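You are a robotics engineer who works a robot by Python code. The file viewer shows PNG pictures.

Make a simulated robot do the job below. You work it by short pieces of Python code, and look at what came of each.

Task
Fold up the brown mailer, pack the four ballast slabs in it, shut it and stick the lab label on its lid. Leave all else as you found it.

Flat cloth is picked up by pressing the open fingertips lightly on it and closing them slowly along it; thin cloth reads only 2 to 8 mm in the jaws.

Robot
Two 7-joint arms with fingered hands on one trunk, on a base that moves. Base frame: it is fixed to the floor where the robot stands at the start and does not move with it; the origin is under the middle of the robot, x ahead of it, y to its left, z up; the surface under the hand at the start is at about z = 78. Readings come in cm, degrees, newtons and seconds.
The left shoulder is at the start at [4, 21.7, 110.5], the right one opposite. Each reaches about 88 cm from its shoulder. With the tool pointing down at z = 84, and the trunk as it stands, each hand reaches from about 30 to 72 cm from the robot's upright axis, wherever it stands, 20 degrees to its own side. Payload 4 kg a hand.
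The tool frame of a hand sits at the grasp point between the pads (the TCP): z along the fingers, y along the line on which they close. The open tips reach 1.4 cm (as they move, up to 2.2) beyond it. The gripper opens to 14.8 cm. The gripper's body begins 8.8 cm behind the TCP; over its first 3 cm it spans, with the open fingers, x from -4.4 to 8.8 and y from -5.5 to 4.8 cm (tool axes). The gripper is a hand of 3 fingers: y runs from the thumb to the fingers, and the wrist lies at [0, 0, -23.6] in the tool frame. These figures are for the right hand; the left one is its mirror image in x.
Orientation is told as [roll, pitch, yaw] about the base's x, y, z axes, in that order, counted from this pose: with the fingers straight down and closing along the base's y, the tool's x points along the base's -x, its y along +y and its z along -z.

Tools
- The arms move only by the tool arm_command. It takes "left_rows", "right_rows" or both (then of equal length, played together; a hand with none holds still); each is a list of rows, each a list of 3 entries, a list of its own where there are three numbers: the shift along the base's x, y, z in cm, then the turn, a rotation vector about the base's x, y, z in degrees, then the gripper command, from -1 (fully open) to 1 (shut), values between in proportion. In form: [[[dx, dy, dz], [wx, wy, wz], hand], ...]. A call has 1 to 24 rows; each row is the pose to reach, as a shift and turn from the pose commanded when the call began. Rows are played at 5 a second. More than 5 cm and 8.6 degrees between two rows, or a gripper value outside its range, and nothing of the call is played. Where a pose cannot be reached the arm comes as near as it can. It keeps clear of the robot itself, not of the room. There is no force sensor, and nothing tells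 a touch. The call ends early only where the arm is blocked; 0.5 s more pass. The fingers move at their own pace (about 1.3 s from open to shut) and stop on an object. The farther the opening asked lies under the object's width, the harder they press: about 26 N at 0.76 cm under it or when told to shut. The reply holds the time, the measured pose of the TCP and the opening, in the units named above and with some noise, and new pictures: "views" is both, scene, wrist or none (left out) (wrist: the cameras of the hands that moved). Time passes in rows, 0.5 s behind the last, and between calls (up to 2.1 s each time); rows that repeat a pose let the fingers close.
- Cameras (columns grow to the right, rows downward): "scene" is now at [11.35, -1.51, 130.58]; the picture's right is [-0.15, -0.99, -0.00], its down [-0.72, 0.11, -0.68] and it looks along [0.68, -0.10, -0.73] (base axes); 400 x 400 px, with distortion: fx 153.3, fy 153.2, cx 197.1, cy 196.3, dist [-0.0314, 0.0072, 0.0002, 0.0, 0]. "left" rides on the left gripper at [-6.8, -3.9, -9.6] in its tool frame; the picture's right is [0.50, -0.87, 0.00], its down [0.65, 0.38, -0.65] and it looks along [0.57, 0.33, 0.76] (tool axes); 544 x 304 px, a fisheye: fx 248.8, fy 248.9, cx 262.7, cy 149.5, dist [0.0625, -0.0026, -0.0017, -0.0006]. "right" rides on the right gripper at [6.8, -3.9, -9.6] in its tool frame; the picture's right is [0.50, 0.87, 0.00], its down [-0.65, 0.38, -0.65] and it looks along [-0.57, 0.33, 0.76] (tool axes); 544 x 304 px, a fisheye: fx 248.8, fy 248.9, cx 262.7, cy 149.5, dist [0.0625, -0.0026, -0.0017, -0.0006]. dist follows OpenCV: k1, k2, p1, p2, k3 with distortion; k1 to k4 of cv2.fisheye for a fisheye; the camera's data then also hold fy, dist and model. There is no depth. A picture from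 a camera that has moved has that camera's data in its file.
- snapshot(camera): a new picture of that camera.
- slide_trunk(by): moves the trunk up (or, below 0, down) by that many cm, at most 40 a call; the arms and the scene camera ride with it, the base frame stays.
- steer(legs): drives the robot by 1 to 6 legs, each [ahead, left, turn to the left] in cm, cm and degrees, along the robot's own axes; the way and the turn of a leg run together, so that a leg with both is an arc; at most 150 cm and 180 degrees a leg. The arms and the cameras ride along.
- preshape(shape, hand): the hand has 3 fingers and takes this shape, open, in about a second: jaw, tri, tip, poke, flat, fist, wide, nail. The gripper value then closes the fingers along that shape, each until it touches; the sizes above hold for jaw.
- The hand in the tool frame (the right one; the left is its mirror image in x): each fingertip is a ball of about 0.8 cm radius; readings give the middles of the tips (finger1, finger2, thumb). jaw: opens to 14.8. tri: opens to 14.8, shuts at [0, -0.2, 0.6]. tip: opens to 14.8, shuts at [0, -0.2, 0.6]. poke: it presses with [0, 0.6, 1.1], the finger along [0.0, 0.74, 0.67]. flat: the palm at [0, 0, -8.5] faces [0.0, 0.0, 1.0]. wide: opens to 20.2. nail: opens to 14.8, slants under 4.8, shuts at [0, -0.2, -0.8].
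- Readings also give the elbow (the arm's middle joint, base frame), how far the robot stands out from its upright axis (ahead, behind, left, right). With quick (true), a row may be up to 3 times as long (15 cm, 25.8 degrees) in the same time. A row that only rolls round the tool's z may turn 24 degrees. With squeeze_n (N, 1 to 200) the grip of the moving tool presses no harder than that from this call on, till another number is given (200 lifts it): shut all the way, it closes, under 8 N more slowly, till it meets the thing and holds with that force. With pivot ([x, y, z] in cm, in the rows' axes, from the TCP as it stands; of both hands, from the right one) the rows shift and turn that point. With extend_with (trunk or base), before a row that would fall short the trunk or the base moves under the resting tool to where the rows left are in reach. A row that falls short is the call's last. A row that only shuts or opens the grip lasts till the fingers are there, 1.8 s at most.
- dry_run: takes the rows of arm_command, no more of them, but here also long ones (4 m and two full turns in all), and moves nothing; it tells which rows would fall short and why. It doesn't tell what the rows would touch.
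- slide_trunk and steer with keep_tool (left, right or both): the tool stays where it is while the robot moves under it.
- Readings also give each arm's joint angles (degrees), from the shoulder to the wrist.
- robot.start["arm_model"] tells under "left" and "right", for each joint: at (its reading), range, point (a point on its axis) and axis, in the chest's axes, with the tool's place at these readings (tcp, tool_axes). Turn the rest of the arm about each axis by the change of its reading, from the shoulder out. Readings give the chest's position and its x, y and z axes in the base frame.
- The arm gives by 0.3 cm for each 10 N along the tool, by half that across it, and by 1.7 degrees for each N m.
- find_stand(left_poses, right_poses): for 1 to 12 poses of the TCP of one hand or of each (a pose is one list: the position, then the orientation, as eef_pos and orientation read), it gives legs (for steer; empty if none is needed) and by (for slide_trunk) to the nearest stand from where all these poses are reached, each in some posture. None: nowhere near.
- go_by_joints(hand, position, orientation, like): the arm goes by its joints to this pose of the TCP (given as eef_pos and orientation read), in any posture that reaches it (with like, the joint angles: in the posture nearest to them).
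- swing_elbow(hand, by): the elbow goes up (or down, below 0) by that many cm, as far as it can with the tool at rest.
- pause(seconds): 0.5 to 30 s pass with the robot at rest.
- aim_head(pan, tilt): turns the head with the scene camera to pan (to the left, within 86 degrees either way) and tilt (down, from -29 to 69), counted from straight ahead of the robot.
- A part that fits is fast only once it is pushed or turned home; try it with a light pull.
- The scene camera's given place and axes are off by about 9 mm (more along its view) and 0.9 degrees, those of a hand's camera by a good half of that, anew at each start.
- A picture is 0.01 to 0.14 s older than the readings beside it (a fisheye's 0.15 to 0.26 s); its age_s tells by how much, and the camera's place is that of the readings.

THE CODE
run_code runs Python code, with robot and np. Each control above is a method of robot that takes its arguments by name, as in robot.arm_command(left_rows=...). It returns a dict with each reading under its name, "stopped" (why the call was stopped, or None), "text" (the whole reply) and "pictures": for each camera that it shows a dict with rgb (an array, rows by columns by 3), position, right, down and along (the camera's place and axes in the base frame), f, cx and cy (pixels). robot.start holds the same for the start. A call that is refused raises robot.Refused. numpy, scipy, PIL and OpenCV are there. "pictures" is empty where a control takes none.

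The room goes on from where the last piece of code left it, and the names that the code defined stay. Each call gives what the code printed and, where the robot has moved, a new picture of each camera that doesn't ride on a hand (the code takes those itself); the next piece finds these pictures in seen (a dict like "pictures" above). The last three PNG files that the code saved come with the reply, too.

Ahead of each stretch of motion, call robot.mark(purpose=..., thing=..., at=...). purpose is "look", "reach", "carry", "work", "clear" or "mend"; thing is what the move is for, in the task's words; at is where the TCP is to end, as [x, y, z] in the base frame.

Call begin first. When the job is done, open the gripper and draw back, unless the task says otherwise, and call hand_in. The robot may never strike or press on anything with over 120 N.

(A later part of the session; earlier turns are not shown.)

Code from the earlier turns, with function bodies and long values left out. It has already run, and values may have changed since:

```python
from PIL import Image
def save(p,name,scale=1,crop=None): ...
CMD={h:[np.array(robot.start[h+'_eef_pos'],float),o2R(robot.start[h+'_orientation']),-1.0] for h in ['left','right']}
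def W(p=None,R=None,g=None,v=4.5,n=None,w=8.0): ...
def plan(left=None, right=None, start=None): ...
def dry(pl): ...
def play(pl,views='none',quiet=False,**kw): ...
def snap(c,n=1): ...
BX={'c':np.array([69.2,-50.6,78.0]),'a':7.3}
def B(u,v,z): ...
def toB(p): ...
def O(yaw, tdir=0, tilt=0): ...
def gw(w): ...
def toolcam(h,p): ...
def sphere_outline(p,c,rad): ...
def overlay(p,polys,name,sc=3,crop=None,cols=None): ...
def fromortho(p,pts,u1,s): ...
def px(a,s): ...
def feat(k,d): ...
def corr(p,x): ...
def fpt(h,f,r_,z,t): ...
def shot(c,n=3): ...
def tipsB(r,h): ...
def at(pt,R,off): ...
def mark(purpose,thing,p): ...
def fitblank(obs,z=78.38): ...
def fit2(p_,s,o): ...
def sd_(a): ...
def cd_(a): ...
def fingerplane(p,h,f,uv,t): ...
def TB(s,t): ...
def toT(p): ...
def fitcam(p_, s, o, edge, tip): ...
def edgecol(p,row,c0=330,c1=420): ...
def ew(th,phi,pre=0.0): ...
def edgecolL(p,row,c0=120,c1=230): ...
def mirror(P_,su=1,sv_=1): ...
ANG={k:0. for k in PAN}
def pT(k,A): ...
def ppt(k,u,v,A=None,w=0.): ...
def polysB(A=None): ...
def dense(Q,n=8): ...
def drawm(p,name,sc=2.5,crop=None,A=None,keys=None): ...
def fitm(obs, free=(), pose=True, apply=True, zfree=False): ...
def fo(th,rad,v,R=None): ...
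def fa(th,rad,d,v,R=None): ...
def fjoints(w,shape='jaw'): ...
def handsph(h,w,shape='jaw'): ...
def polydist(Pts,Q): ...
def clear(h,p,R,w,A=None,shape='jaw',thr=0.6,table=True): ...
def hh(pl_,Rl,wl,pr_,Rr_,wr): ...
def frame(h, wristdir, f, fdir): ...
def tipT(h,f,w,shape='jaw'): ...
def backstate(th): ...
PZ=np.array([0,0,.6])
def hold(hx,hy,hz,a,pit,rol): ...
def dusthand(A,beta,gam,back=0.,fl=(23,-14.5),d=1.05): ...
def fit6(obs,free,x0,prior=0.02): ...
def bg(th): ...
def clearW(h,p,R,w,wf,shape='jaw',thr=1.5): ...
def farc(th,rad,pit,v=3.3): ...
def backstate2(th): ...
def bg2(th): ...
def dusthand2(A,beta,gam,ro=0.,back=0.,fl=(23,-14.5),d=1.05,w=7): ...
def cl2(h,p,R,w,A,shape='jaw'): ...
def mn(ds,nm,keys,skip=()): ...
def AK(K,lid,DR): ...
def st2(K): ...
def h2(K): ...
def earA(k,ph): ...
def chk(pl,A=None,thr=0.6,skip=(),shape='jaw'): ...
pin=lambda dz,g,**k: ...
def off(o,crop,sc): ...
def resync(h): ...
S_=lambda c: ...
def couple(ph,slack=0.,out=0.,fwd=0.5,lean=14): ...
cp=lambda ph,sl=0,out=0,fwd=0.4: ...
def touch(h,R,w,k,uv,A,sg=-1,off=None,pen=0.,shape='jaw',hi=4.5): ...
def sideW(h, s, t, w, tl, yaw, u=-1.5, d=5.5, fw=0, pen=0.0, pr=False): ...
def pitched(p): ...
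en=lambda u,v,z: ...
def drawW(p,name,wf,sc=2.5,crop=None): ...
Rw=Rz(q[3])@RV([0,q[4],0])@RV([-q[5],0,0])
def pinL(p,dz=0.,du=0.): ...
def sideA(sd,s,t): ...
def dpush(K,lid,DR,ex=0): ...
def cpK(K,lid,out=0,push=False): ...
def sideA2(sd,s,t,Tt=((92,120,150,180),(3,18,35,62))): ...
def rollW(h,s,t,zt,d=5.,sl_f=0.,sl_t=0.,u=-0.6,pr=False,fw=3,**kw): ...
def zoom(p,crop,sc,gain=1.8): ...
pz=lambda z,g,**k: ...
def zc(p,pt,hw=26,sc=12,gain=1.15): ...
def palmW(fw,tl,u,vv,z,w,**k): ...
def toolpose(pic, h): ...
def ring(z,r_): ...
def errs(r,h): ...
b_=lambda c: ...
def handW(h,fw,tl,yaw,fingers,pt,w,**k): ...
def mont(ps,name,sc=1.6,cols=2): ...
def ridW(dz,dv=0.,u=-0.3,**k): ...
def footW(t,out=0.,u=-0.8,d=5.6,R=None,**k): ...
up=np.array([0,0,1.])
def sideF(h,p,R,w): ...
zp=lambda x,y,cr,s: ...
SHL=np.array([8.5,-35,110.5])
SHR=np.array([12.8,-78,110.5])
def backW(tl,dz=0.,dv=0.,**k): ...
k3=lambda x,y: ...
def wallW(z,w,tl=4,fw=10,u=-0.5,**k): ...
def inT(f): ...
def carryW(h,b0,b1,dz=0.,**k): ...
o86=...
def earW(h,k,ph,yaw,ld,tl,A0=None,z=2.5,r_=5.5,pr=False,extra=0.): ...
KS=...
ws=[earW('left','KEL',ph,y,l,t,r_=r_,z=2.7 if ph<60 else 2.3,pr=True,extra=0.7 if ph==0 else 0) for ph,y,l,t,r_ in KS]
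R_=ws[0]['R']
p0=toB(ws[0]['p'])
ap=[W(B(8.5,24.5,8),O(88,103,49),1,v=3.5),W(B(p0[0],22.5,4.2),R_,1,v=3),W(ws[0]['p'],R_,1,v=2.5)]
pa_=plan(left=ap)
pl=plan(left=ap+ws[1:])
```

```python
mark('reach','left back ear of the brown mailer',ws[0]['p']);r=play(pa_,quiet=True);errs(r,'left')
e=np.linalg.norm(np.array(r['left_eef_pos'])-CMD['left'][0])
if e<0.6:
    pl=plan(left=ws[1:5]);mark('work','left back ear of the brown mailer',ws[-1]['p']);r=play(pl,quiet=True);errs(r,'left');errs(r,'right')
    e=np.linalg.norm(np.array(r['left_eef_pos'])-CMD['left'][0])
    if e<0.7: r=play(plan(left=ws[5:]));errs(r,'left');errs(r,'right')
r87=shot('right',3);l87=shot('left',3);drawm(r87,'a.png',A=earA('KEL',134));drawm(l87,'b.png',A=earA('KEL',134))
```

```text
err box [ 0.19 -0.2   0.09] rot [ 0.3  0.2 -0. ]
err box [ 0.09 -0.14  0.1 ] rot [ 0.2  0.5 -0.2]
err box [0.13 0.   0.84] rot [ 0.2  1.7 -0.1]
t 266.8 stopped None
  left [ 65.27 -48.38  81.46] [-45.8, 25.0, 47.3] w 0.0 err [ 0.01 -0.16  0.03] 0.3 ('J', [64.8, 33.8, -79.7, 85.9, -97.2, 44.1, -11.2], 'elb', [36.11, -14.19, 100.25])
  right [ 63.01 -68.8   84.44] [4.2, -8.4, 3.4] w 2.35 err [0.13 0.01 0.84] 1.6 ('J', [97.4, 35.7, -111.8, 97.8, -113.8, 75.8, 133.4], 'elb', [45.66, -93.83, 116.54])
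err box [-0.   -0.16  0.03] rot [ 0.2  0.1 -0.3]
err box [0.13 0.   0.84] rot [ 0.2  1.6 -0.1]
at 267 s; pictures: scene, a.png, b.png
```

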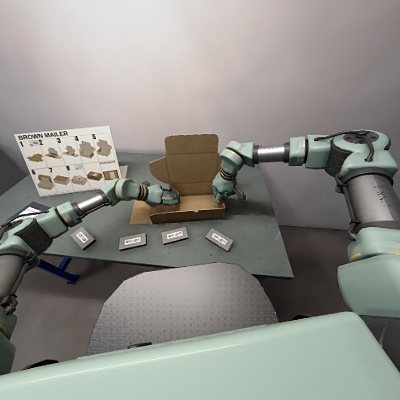

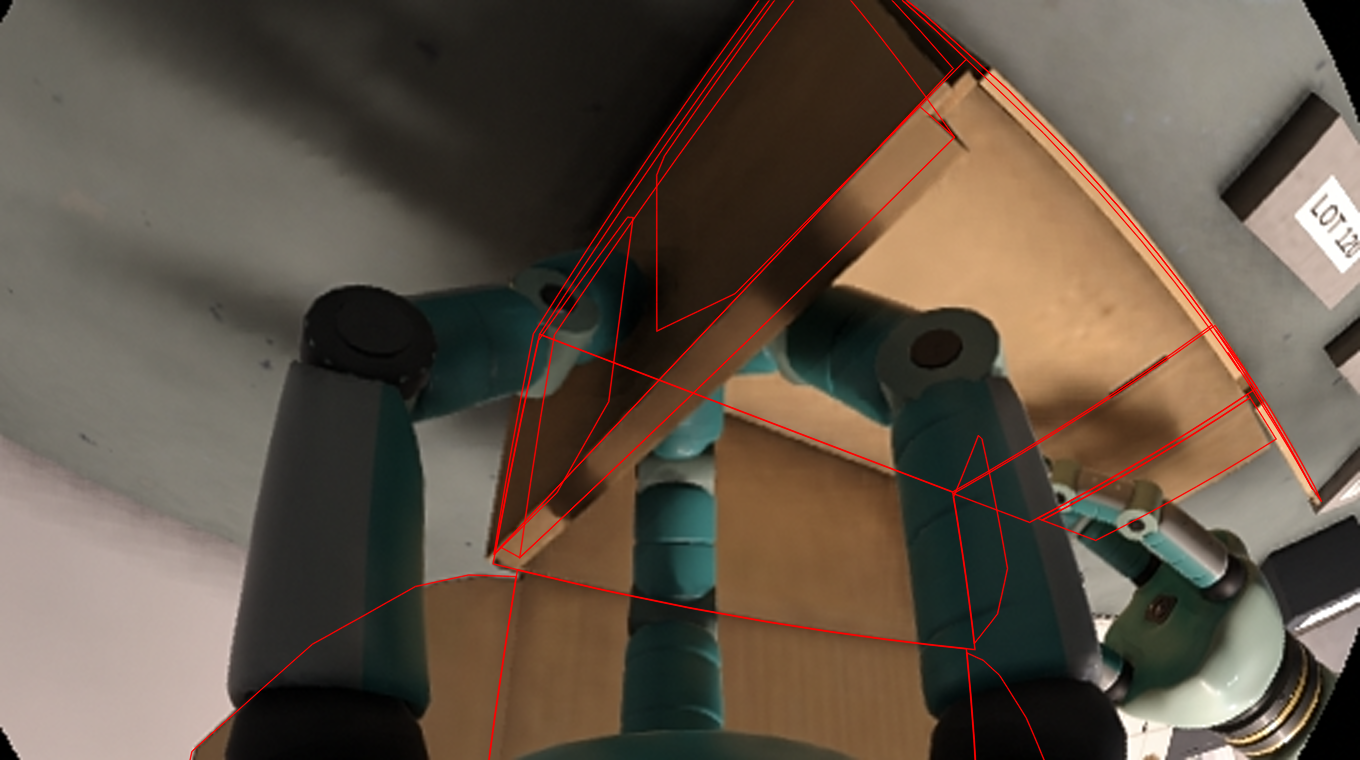

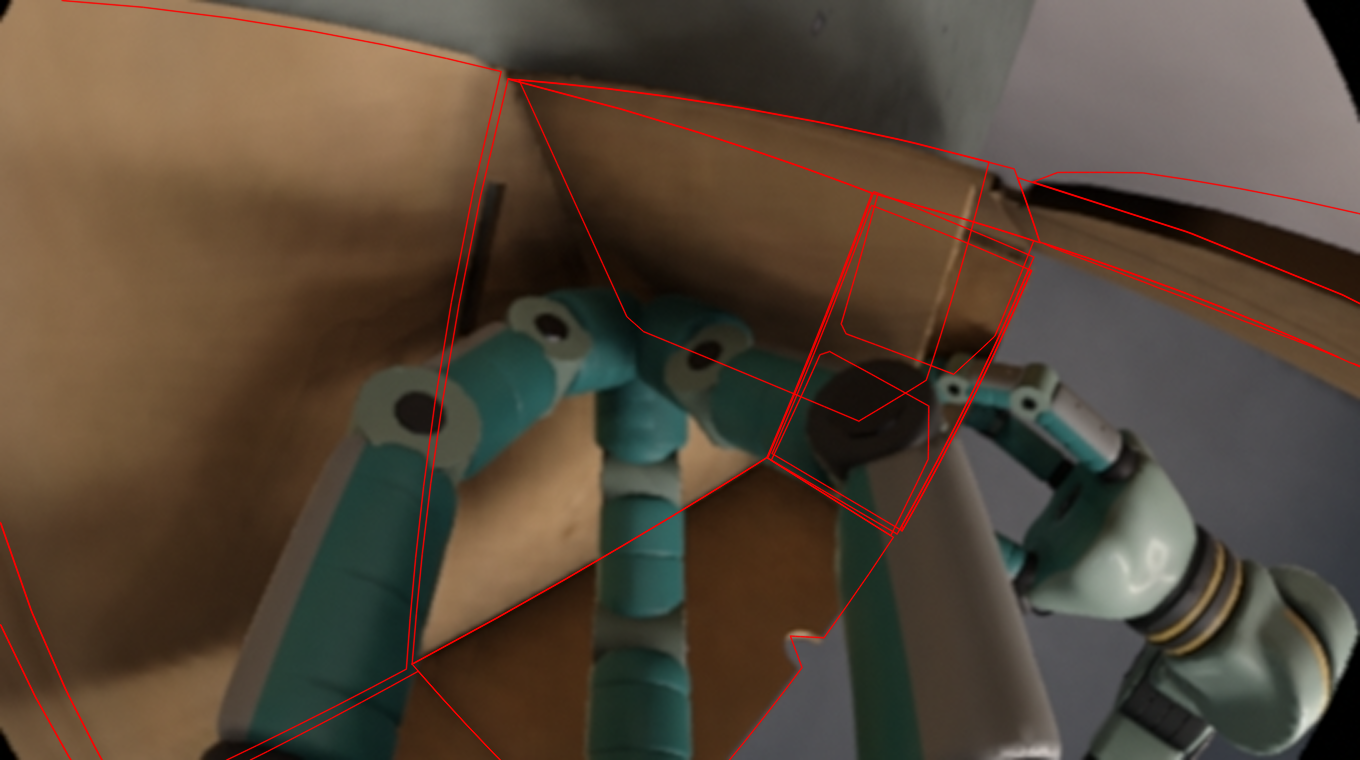

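```python
ANG['KEL']=86
SL_={119:[(53.3,-9.5),(47.2,-17.6),(43.6,-14.9),(49.6,-6.8)],118:[(47.6,-27.5),(49.5,-37.3),(44.7,-38.5),(42.7,-28.8)],120:[(49.2,-43.9),(51.6,-53.6),(47,-54.7),(44.6,-45)],121:[(50.7,-64.5),(44.7,-72.3),(41,-69.3),(47,-61.4)]}
def slabcl(h,p,R,w,keys=None):
    sp=handsph(h,w);C=np.array([p+R@c for _,c,_ in sp]);rad=np.array([s[2] for s in sp]);b=(99,)
    for k,Q in SL_.items():
        if keys is not None and k not in keys: continue
        d=polydist(C,np.array([[*q,79.35] for q in Q]))-rad
        if d.min()<b[0]: b=(round(float(d.min()),1),k,sp[d.argmin()][0])
    return b
FS=[(0,135,122,45,6.0,3.6),(22,136,116,44,5.8,3.3),(45,138,109,43,5.6,2.9),(68,141,102,41,5.4,2.6),(90,144,95,39,5.3,2.4),(112,147,88,37,5.3,2.4),(134,150,82,36,5.3,2.4)]
ws=[earW('left','FEL',ph,y,l,t,r_=r_,z=z,pr=True,extra=0.7 if ph==0 else 0) for ph,y,l,t,r_,z in FS]
R_=ws[0]['R'];p0=toB(ws[0]['p']);print([slabcl('left',w_['p'],w_['R'],0) for w_ in ws])
ap=[W(B(0.8,14,4),O(60,112,50),1,v=3),W(B(-3,21,6),O(90,116,47),1,v=3.5),W(B(-7.5,23,6),O(120,120,45),1,v=3),W(B(p0[0]-0.2,21.3,5),R_,1,v=3),W(ws[0]['p'],R_,1,v=2.5)]
pa_=plan(left=ap);chk(pa_,thr=1.2,skip=('table',));print([slabcl('left',p,R,0)[0] for p,R,g in pa_['left']])
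pl=plan(left=ap+ws[1:]);d=dry(pl)
```

```text
FEL 0 (135, 122, 45) [-10.3  17.6   3.8] thL1 1.79 {} (2.6, 'table:f1tip') 36.1 [ 45.6 -28.2  84.3]
FEL 22 (136, 116, 44) [-6.8 17.4  3.6] thtip 1.28 {} (2.1, 'SL:f1tip') 41.0 [ 49.5 -28.   84.2]
FEL 45 (138, 109, 43) [-5.  16.7  3.3] f2L1 1.66 {} (1.8, 'SL:f1tip') 44.6 [ 51.7 -28.5  84. ]
FEL 68 (141, 102, 41) [-3.5 15.3  3. ] f2L1 1.85 {'SL:thtip': 1.5} (1.5, 'SL:thtip') 47.8 [ 53.6 -29.8  84.3]
FEL 90 (144, 95, 39) [-2.5 13.3  2.9] f2L1 1.7 {'SL:thtip': 1.3} (1.3, 'SL:thtip') 50.4 [ 55.  -31.9  84.8]
FEL 112 (147, 88, 37) [-2.4 10.8  2.9] f2tip 1.31 {} (1.3, 'SL:thtip') 52.1 [ 55.5 -34.5  85.6]
FEL 134 (150, 82, 36) [-2.7  9.2  2.9] f1L1 1.84 {} (1.6, 'SL:thL1') 53.3 [ 55.5 -36.3  86.3]
[(2.2, 118, 'f1L2'), (2.7, 118, 'f1L2'), (3.7, 118, 'f1L2'), (5.4, 118, 'cam'), (6.4, 118, 'cam'), (6.9, 120, 'f1L2'), (6.6, 120, 'f1L1')]
0  left [ 1.9 11.7  3.7] {'KEL:thL1': -0.8, 'KEL:f1tip': -0.7, 'KEL:thL2': -0.6, 'KEL:thtip': -0.0, 'KEL:f1L1': 0.1, 'KEL:f2L1': 0.2, 'KEL:f2tip': 0.2}
1  left [ 0.8 14.   4. ] {'KEL:f2tip': 0.4, 'KEL:thtip': 0.5, 'KEL:thL1': 0.9, 'KEL:f1tip': 1.2}
13  left [-10.5  17.9   4.2] {'FEL:thL1': 0.6, 'FEL:thtip': 0.9}
[9.8, 9.5, 9.6, 9.2, 8.2, 7.4, 6.1, 5.1, 4.3, 3.9, 2.7, 2.1, 1.9, 2.2]
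23 rows; every row is in reach
left fingertips at the last pose, as now bent (base frame): [[59.1, -48.9, 80.8], [60.0, -49.2, 81.1], [59.9, -48.4, 80.7]]
at 267 s; pictures: scene
```

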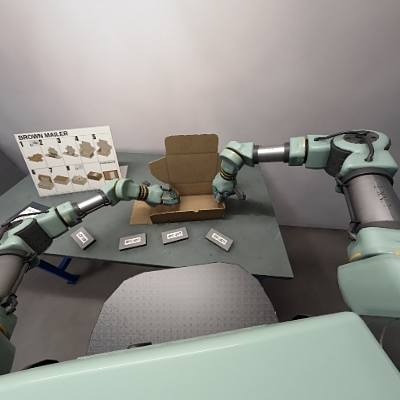

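```python
for w_,f_ in zip(ws,FS):
    ds,nn=cl2('left',w_['p'],w_['R'],0,earA('FEL',f_[0]));print(f_[0],mn(ds,nn,['KEL']),mn(ds,nn,['F']),mn(ds,nn,['DL','lid']))
```

```text
0 (11.2, 'KEL:f2tip') (4.9, 'F:f2L1') (18.7, 'DL:thL1')
22 (8.1, 'KEL:f2tip') (4.2, 'F:f2L1') (15.3, 'DL:f2L1')
45 (6.1, 'KEL:f2tip') (4.5, 'F:f2L1') (13.1, 'DL:f2L2')
68 (3.8, 'KEL:f2L1') (4.2, 'F:f1L1') (10.6, 'DL:f2L2')
90 (1.7, 'KEL:f2L1') (3.1, 'F:f1L1') (8.7, 'DL:body')
112 (1.3, 'KEL:thL1') (1.5, 'F:f1L2') (7.1, 'DL:body')
134 (1.0, 'KEL:thL2') (0.6, 'F:f1L2') (6.3, 'DL:wrist')
at 267 s; pictures: none, as the robot has not moved
```

```python
def perr(r,h): return float(np.linalg.norm(np.array(r[h+'_eef_pos'])-CMD[h][0]))
mark('reach','left front ear of the brown mailer',ws[0]['p']);r=play(pa_,quiet=True);errs(r,'left')
if perr(r,'left')<0.6:
    mark('work','left front ear of the brown mailer',ws[-1]['p']);r=play(plan(left=ws[1:5]),quiet=True);errs(r,'left');errs(r,'right')
    if perr(r,'left')<0.7: r=play(plan(left=ws[5:]));errs(r,'left');errs(r,'right')
r88=shot('right',3);l88=shot('left',3);drawm(r88,'a.png',A=earA('FEL',134));drawm(l88,'b.png',A=earA('FEL',134))
```

```text
err box [ 0.13 -0.17 -0.07] rot [-0.1  0.1  0. ]
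err box [-0.21  0.03 -0.11] rot [-0.3  0.1 -0.1]
err box [0.24 0.05 0.86] rot [ 0.1  1.6 -0.4]
t 273.3 stopped None
  left [ 59.67 -48.43  81.48] [34.4, 12.9, 157.6] w 0.0 err [ 0.01 -0.09  0.13] 0.6 ('J', [71.9, 28.8, -82.3, 80.6, -96.7, 75.1, 80.0], 'elb', [38.94, -16.74, 103.21])
  right [ 63.23 -69.03  84.39] [3.9, -8.3, 2.5] w 2.31 err [ 0.35 -0.22  0.79] 2.0 ('J', [97.7, 35.5, -111.9, 97.6, -113.8, 76.5, 133.9], 'elb', [45.87, -93.69, 116.33])
err box [ 0.   -0.09  0.13] rot [-0.5  0.   0.4]
err box [ 0.33 -0.24  0.79] rot [-0.1  1.7 -1. ]
at 273 s; pictures: scene, a.png, b.png
```

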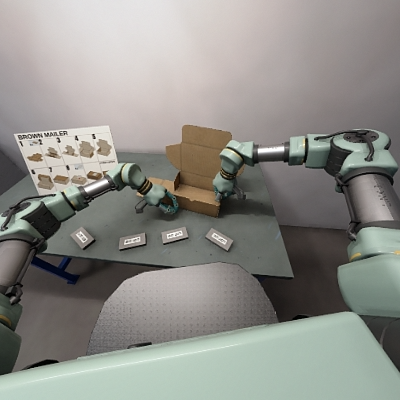

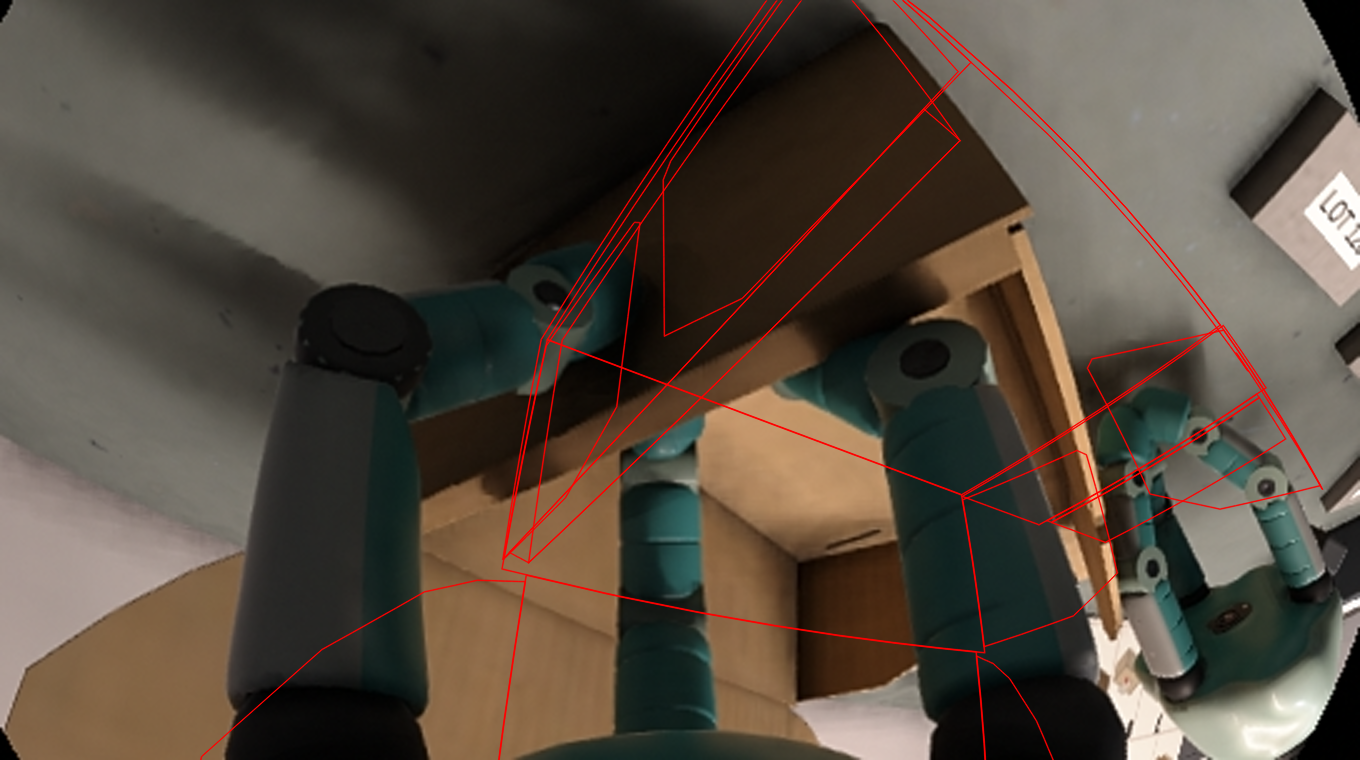

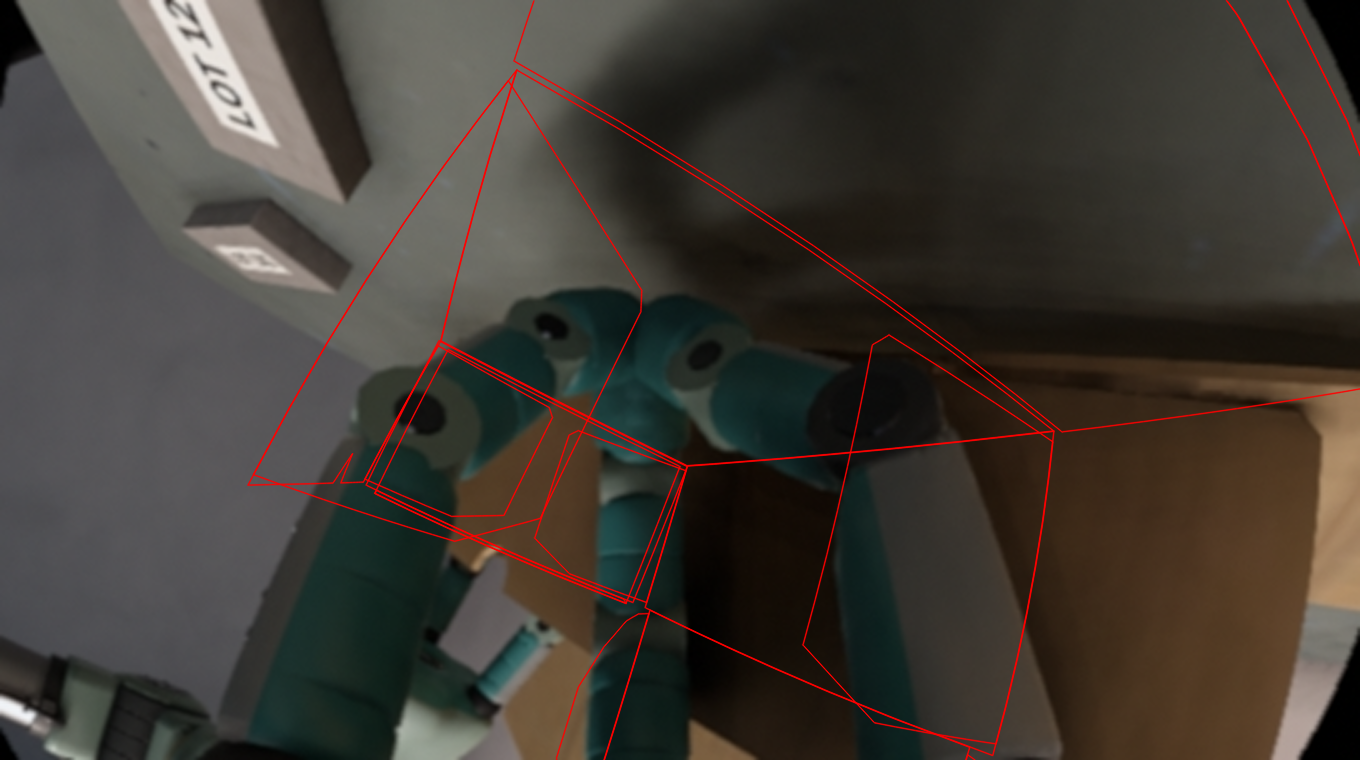

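```python
save(r88,'a.png',2.5);Image.fromarray(zoom(l88,(0,0,544,304),3,1.7)).save('b.png');s88=shot('scene',3);save(s88,'c.png',8,(110,110,260,230))
```

```text
at 273 s; pictures: a.png, b.png, c.png
```

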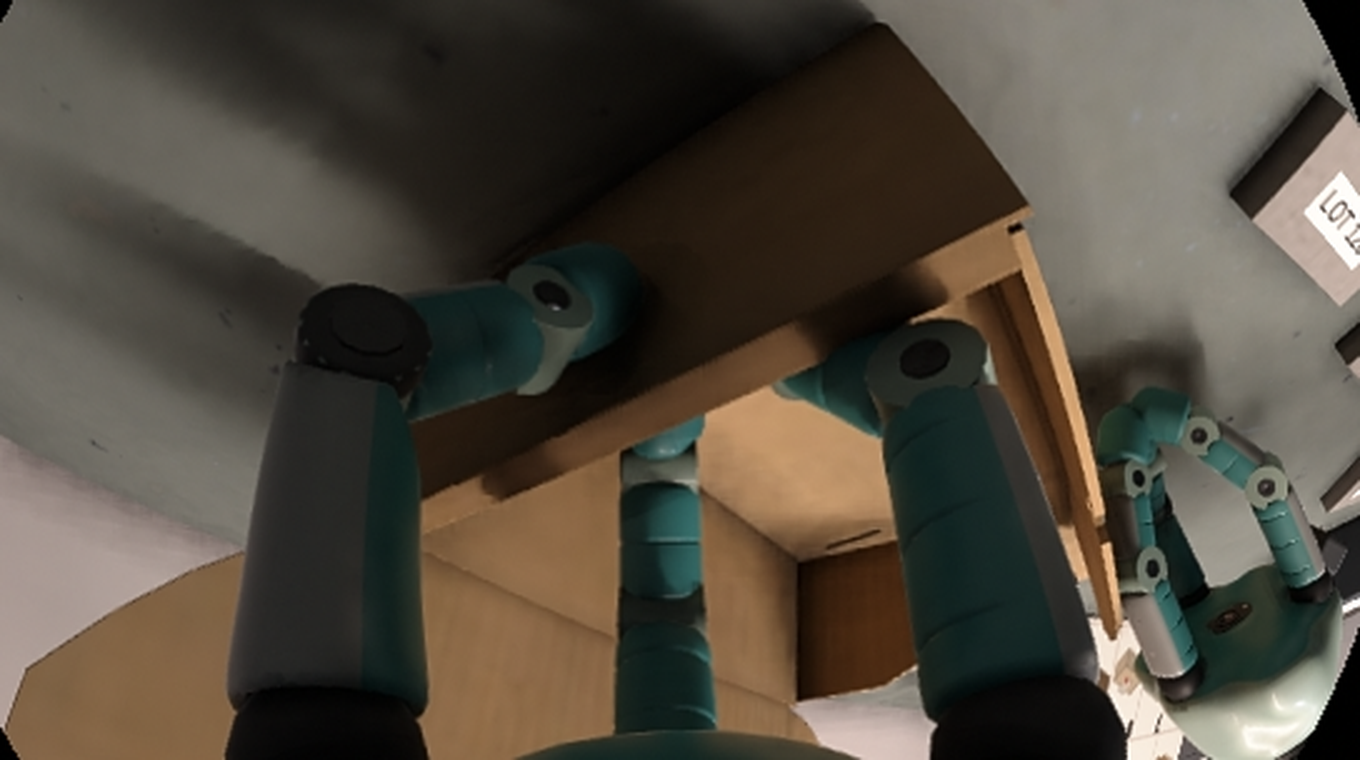

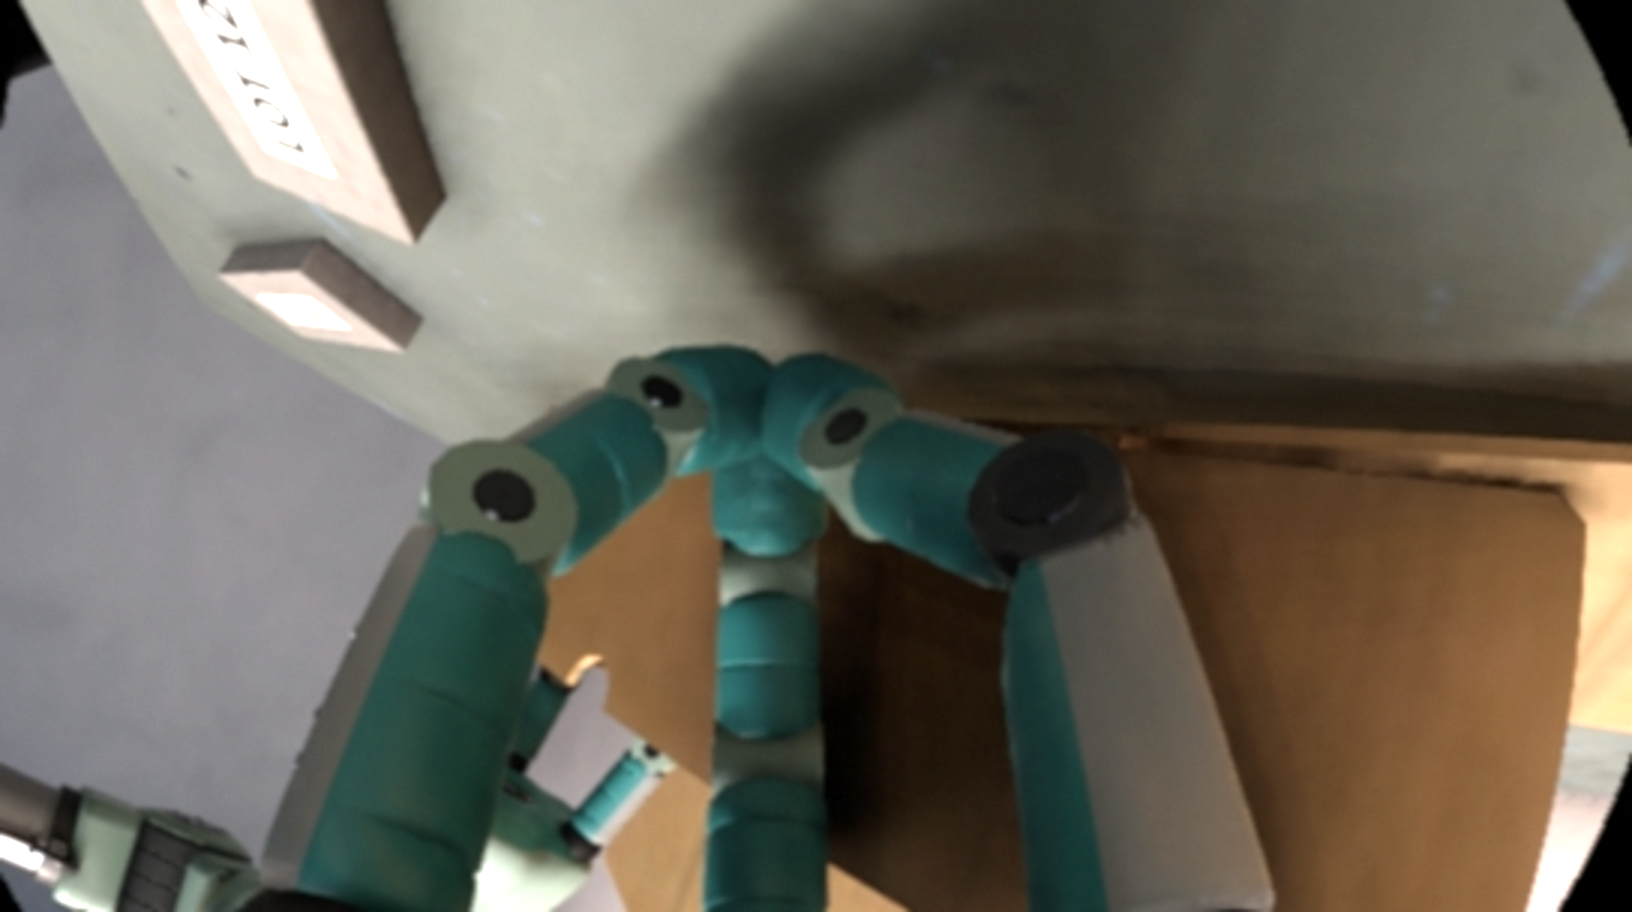

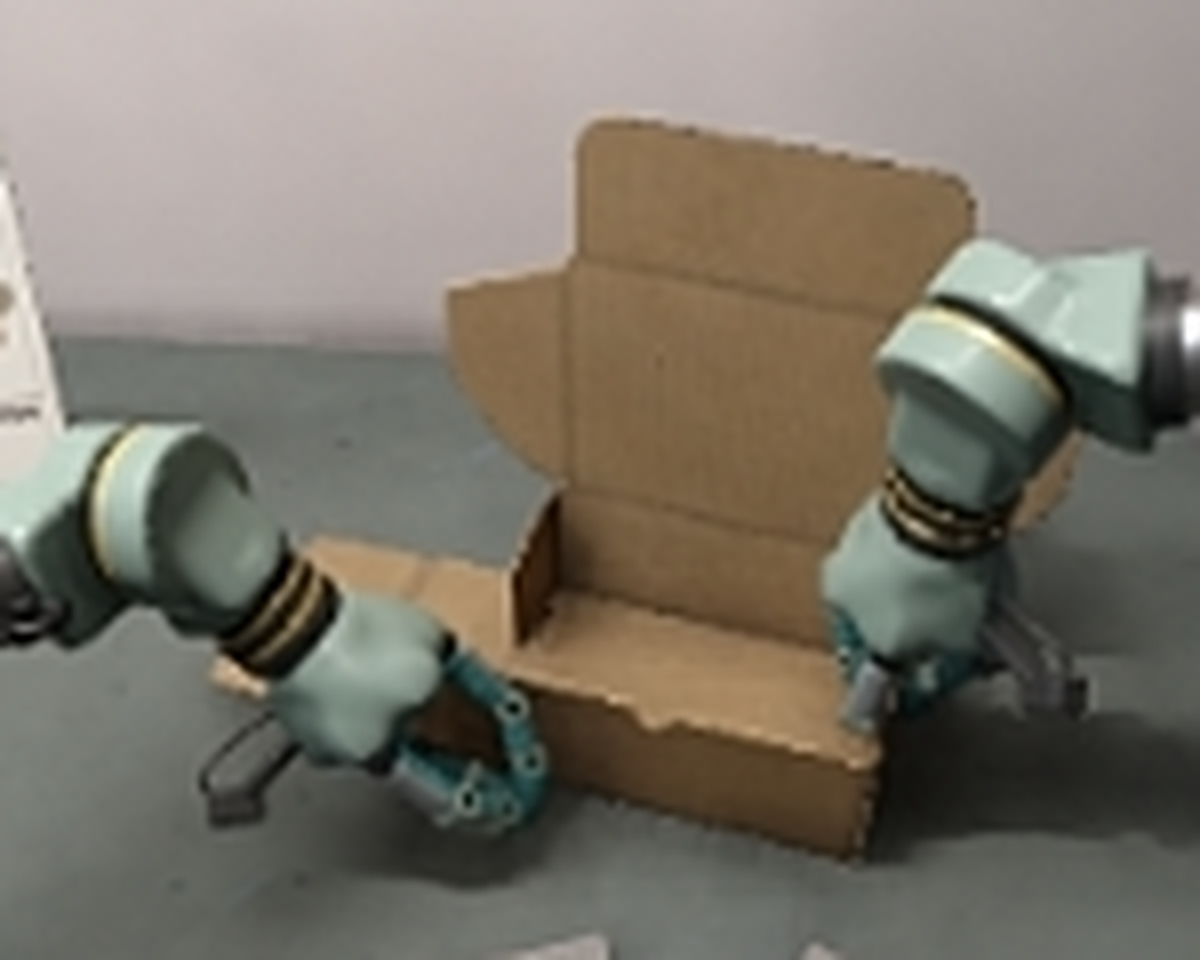

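```python
z8=lambda x,y:(x+110*8,y+110*8)
o88=[(r88,2.5,[('SR',-7.8,-11.75,(882,22)),('SR',-7.8,-20.1,(1030,208)),('IR',-7.2,-20.7,(1020,268)),('base',5.64,11.18,(826,548)),('base',2.45,11.18,(880,532)),('base',7.7,11.55,(798,562)),('K',16.1,11.55,(797,702)),('KEL',15.45,16.3,(886,685)),('F',-15.97,-1.1,(1097,522))]),
(l88,2.5,[('FEL',-8.0,18.3,k3(1558,492)),('FEL',-8.4,18.7,k3(1585,522)),('F',-15.97,1.1,k3(605,710)),('F',-15.97,-1.1,k3(572,683))]),
(s88,8,[('DL',28,18.2,z8(447,290)),('lid',31.2,10.8,z8(572,258)),('K',16.1,11.55,z8(558,487)),('F',-15.97,-11.55,z8(872,768)),('F',-7.7,-11.55,z8(858,860)),('IL',7.13,28.9,z8(315,540))])]
q,wf=fit6(o88,['F','K','lid','KEL','FEL','SL'],[68,-58,78.5,-22,0,-2])
drawW(l88,'b.png',wf);drawW(r88,'a.png',wf)
```

```text
[ 67.58 -58.5   78.71 -18.62   0.    -2.93] {'F': 92.1, 'K': 87.1, 'lid': 0.2, 'KEL': 91.5, 'FEL': 0.6, 'SL': -1.4} [ 1.8  0.4  0.7  1.  -4.7 -1.4  0.1 -0.1  0.1 -0.5 -0.8 -0.8  0.3  3.3 -0.1  0.1 -0.4 -1.2 -0.3 -0.4  0.   0.3  0.2  0.5 -1.   0.1 -1.  -1.1 -1.3
 -0.9 -0.4 -0.7  0.  -0.9 -1.2 -0.2  0.5 -0.1  0.1  0.1  0.   0.1  0.  -0. ]
at 273 s; pictures: b.png, a.png
```

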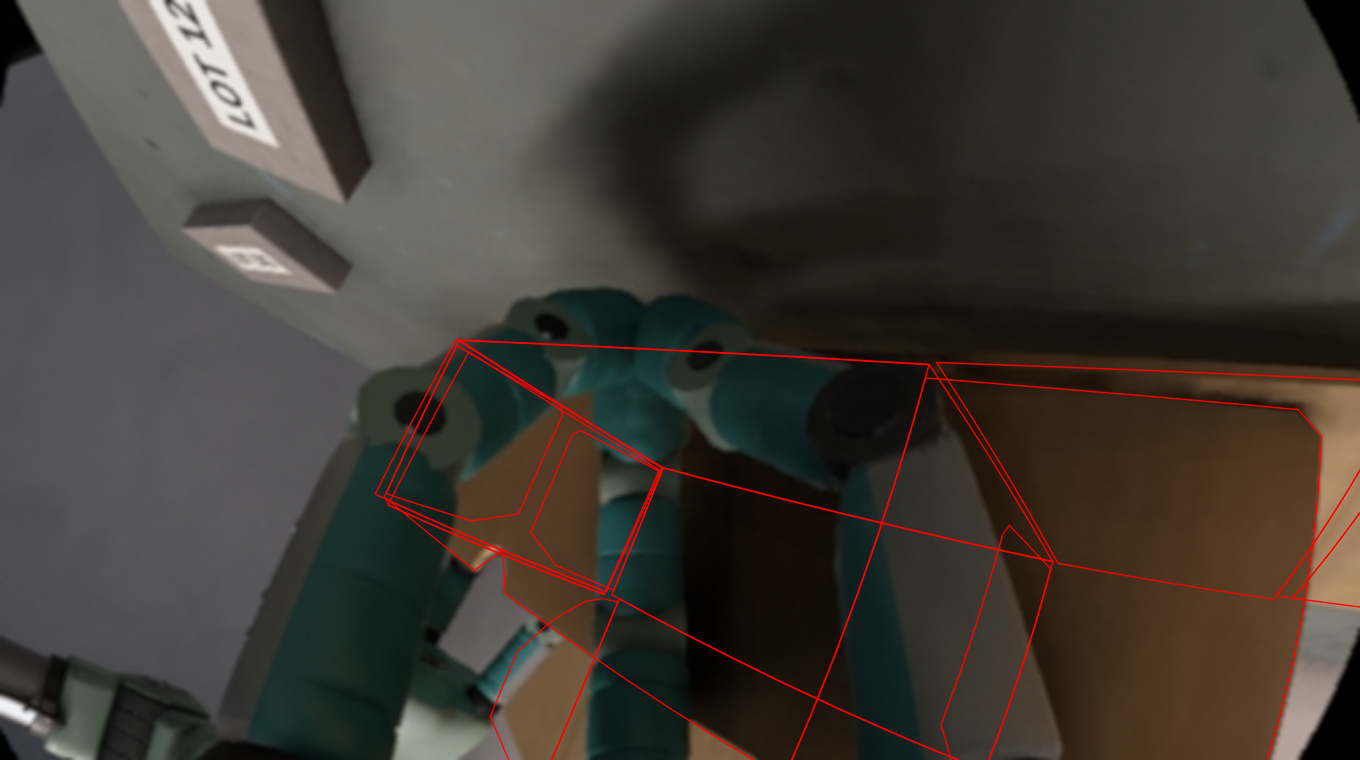

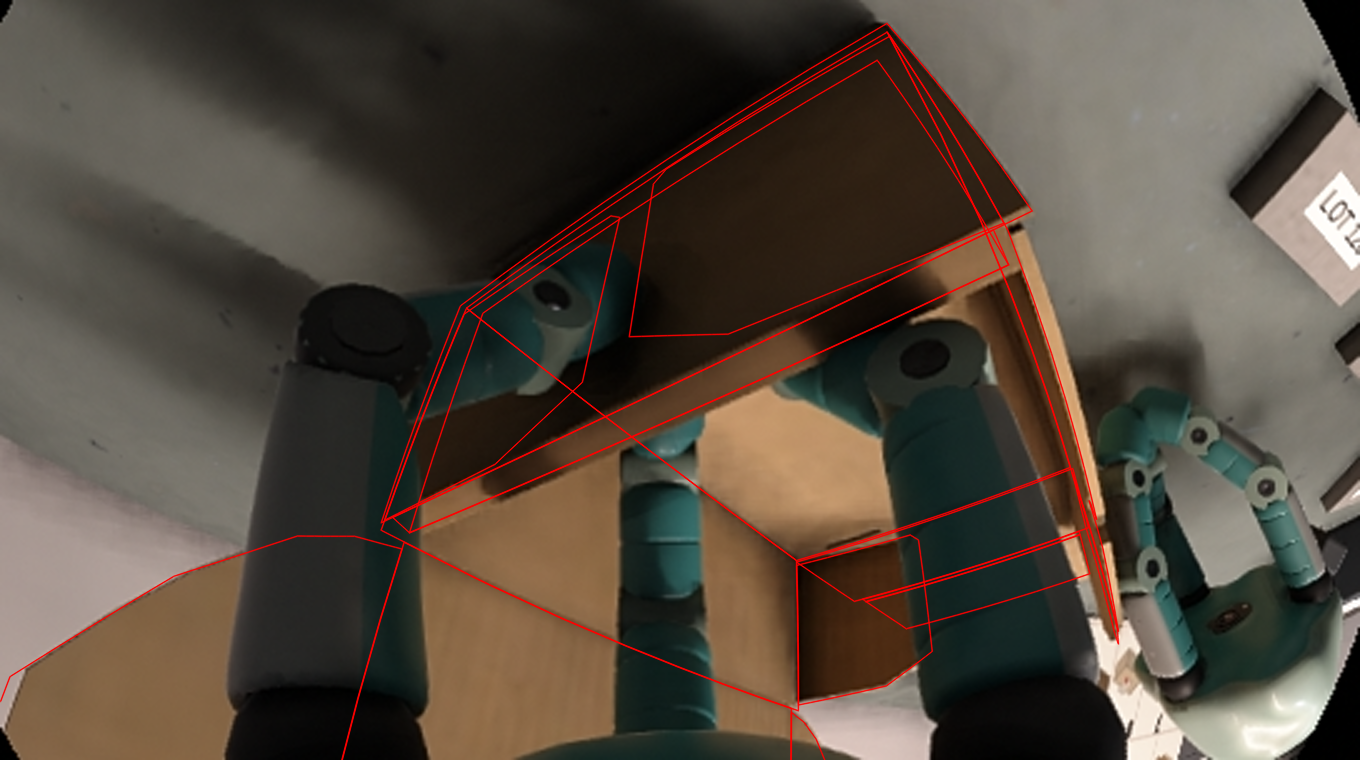

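```python
Bsq={'c':np.array([62.8,-57.7,78.]),'a':3.3}
BX.update(Bsq);ANG.update(F=89,K=87,lid=0,KEL=91,FEL=0)
st=earW('left','FEL',0,135,122,45,r_=6.4,z=3.3,extra=1.8,pr=True)
pl0=plan(left=[W(CMD['left'][0]+[-2.5,1.5,0.8],CMD['left'][1],1,v=2),W(st['p'],st['R'],1,v=2.5)]);print([slabcl('left',p,R,0)[0] for p,R,g in pl0['left']],[min(clearW('left',p,R,0,wf,thr=9).items(),key=lambda t:t[1]) for p,R,g in pl0['left']])
Bn={'c':np.array([67.6,-58.45,78.]),'a':-18.6};BX.update(Bn)
print(np.round(tipsB(r,'right'),2))
pR,RR,_=CMD['right']
Rw=[W(pR+up*0.8,RR,1,n=2),wallW(6.0,2.8,tl=-3,u=-0.6,v=2,w=7),wallW(6.0,0,tl=-3,u=-0.6,n=4)]
pl=plan(left=[W(CMD['left'][0]+[-2.5,1.5,0.8],CMD['left'][1],1,v=2),W(st['p'],st['R'],1,v=2.5),None],right=Rw)
chk({'right':pl['right']},thr=0.5,skip=('SR','IR','FER','KER'));d=dry(pl)
```

```text
FEL 0 (135, 122, 45) [-11.1  17.9   3.5] thtip 1.52 {} (2.3, 'table:f1tip') 35.5 [ 44.7 -27.9  84. ]
[5.9, 5.3, 4.3, 3.3, 2.7, 2.7, 1.7] [('F:f2L2', 1.2), ('table:thtip', 2.4), ('table:thtip', 2.4), ('table:thtip', 2.5), ('table:thtip', 2.5), ('table:f1tip', 2.4), ('table:f1tip', 2.3)]
[[ -1.08 -10.95   6.53]
 [ -0.01 -10.85   6.53]
 [ -0.22 -12.76   6.06]]
Traceback (most recent call last):
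  File "code209", line 8, in <module>
    Rw=[W(pR+up*0.8,RR,1,n=2),wallW(6.0,2.8,tl=-3,u=-0.6,v=2,w=7),wallW(6.0,0,tl=-3,u=-0.6,n=4)]
                              ~~~~~^^^^^^^^^^^^^^^^^^^^^^^^^^^^^^
TypeError: wallW() got multiple values for argument 'w'
at 273 s; pictures: none, as the robot has not moved
```

```python
Rw=[W(pR+up*0.8,RR,1,n=2),wallW(6.0,2.8,tl=-3,u=-0.6,v=2),wallW(6.0,0,tl=-3,u=-0.6,n=4)]
pl=plan(left=[W(CMD['left'][0]+[-2.5,1.5,0.8],CMD['left'][1],1,v=2),W(st['p'],st['R'],1,v=2.5),None],right=Rw)
chk({'right':pl['right']},thr=0.5,skip=('SR','IR','FER','KER'))
if 'every row' in dry(pl)['text']:
    mark('mend','new grip on the right wall of the brown mailer',pl['right'][-1][0]);r=play(pl,quiet=True);errs(r,'right');print(np.round(tipsB(r,'right'),2))
    r89=shot('right',3);l89=shot('left',3);drawm(r89,'a.png');drawm(l89,'b.png')
```

```text
0  right [ -1.2 -11.3   6. ] {'TR:f1L2': -0.6}
1  right [ -1.2 -11.3   6.4] {'TR:f1L2': -0.9}
2  right [ -1.1 -11.2   6.4] {'TR:f1L2': -0.5}
3  right [ -1.  -11.1   6.5] {'TR:f1L2': 0.1}
11 rows; every row is in reach
left fingertips at the last pose, as now bent (base frame): [[50.3, -40.6, 81.2], [50.8, -41.0, 81.9], [51.1, -40.1, 81.5]]
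right fingertips at the last pose, as now bent (base frame): [[63.6, -68.2, 84.9], [64.4, -69.0, 84.9], [63.0, -70.3, 84.6]]
err box [0.15 0.07 0.16] rot [ 0.5  1.9 -0.1]
[[ -0.94 -10.77   6.56]
 [ -0.08 -10.59   6.68]
 [ -0.5  -12.7    6.38]]
at 277 s; pictures: scene, a.png, b.png
```

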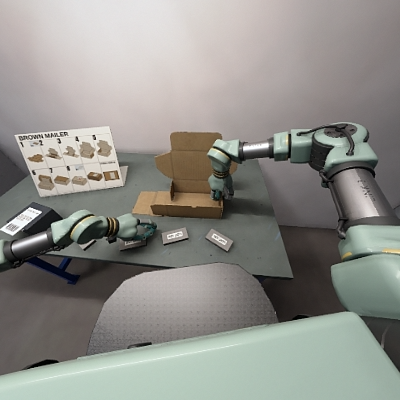

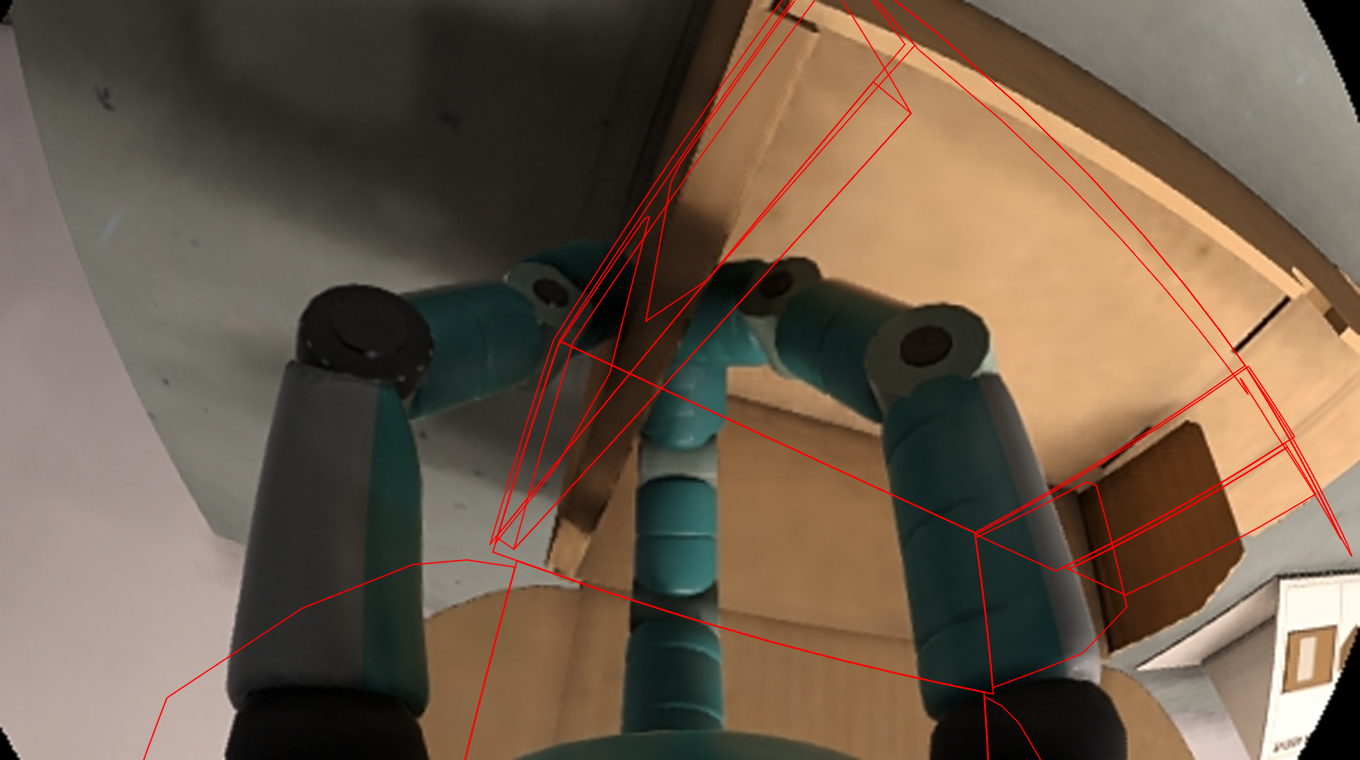

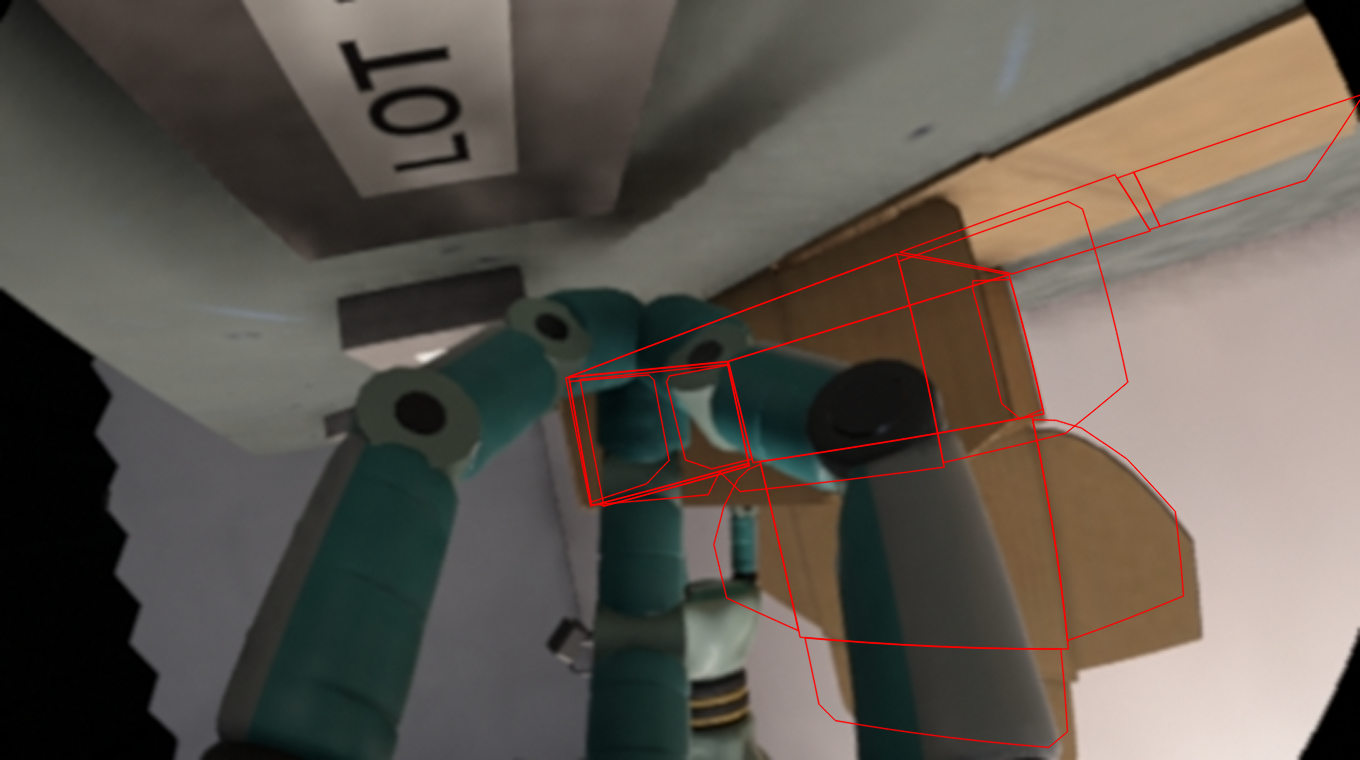

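```python
o89=[(r89,2.5,[('IR',-7.2,-20.7,(812,33)),('SR',7.8,-20.1,(549,565)),('K',16.1,-10.8,(580,586)),('base',-2.45,11.18,(1234,351)),('base',-5.64,11.18,(1288,298)),('base',5.64,11.18,(1103,466)),('base',2.45,11.18,(1150,428)),('KEL',14.2,18.7,(1244,548)),('KEL',8.4,18.7,(1197,423)),('K',16.1,11.55,(1110,655)),('F',-15.97,-1.1,(1297,275)),('F',-15.97,1.1,(1338,327))]),
(l89,2.5,[('IL',-7.13,28.9,(1306,12)),('SL',-7.8,20.1,(980,157)),('DL',28,18.2,(1202,637)),('DL',22.9,18.2,(1193,541)),('FEL',-8.0,18.3,(943,197))])]
q,wf=fit6(o89,['F','K','lid','KEL','FEL'],[65,-58,78.2,-6,0,0])
fitm(o89,['F','K','lid','KEL','FEL']);drawm(r89,'a.png');drawm(l89,'b.png');print(np.round(tipsB(r,'right'),2),np.round(tipsB(r,'left'),2))
```

```text
[ 64.99 -57.84  78.01  -5.65  -0.39  -0.12] {'F': 91.2, 'K': 86.8, 'lid': -5.9, 'KEL': 88.9, 'FEL': 5.9} [-2.3 -0.4  0.1 -0.9 -0.5 -3.7 -1.1  0.4 -0.3 -0.7 -1.5  0.5 -0.5 -0.7  0.3  0.7 -0.4 -0.   0.8  3.   0.5  5.6  1.9  0.3 11.5 -7.  -0.4 -0.5  1.1
  0.1  0.7  1.3  0.  -0.1  0.  -0.  -0.1 -0.   0.1]
pose [ 64.94 -57.85] -5.77 {'F': 91.1, 'K': 86.7, 'lid': -4.7, 'KEL': 88.1, 'FEL': 5.6} dz [-0.02  0.04] res [-1.3 -0.1  0.1 -1.8 -0.5 -4.6 -1.2 -0.1 -0.3 -1.  -1.8 -0.3 -0.7 -1.4  0.2  0.5 -0.2 -0.3  0.2  2.1  0.9  6.   2.   0.7 11.7 -6.6 -0.2  0.   0.9
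  0.1  0.6  1.  -0.1  0.3]
[[ -0.6  -10.62   6.56]
 [  0.28 -10.63   6.68]
 [ -0.6  -12.6    6.38]] [[-16.25  15.58   3.01]
 [-15.65  15.23   3.74]
 [-15.41  16.29   3.28]]
at 277 s; pictures: a.png, b.png
```

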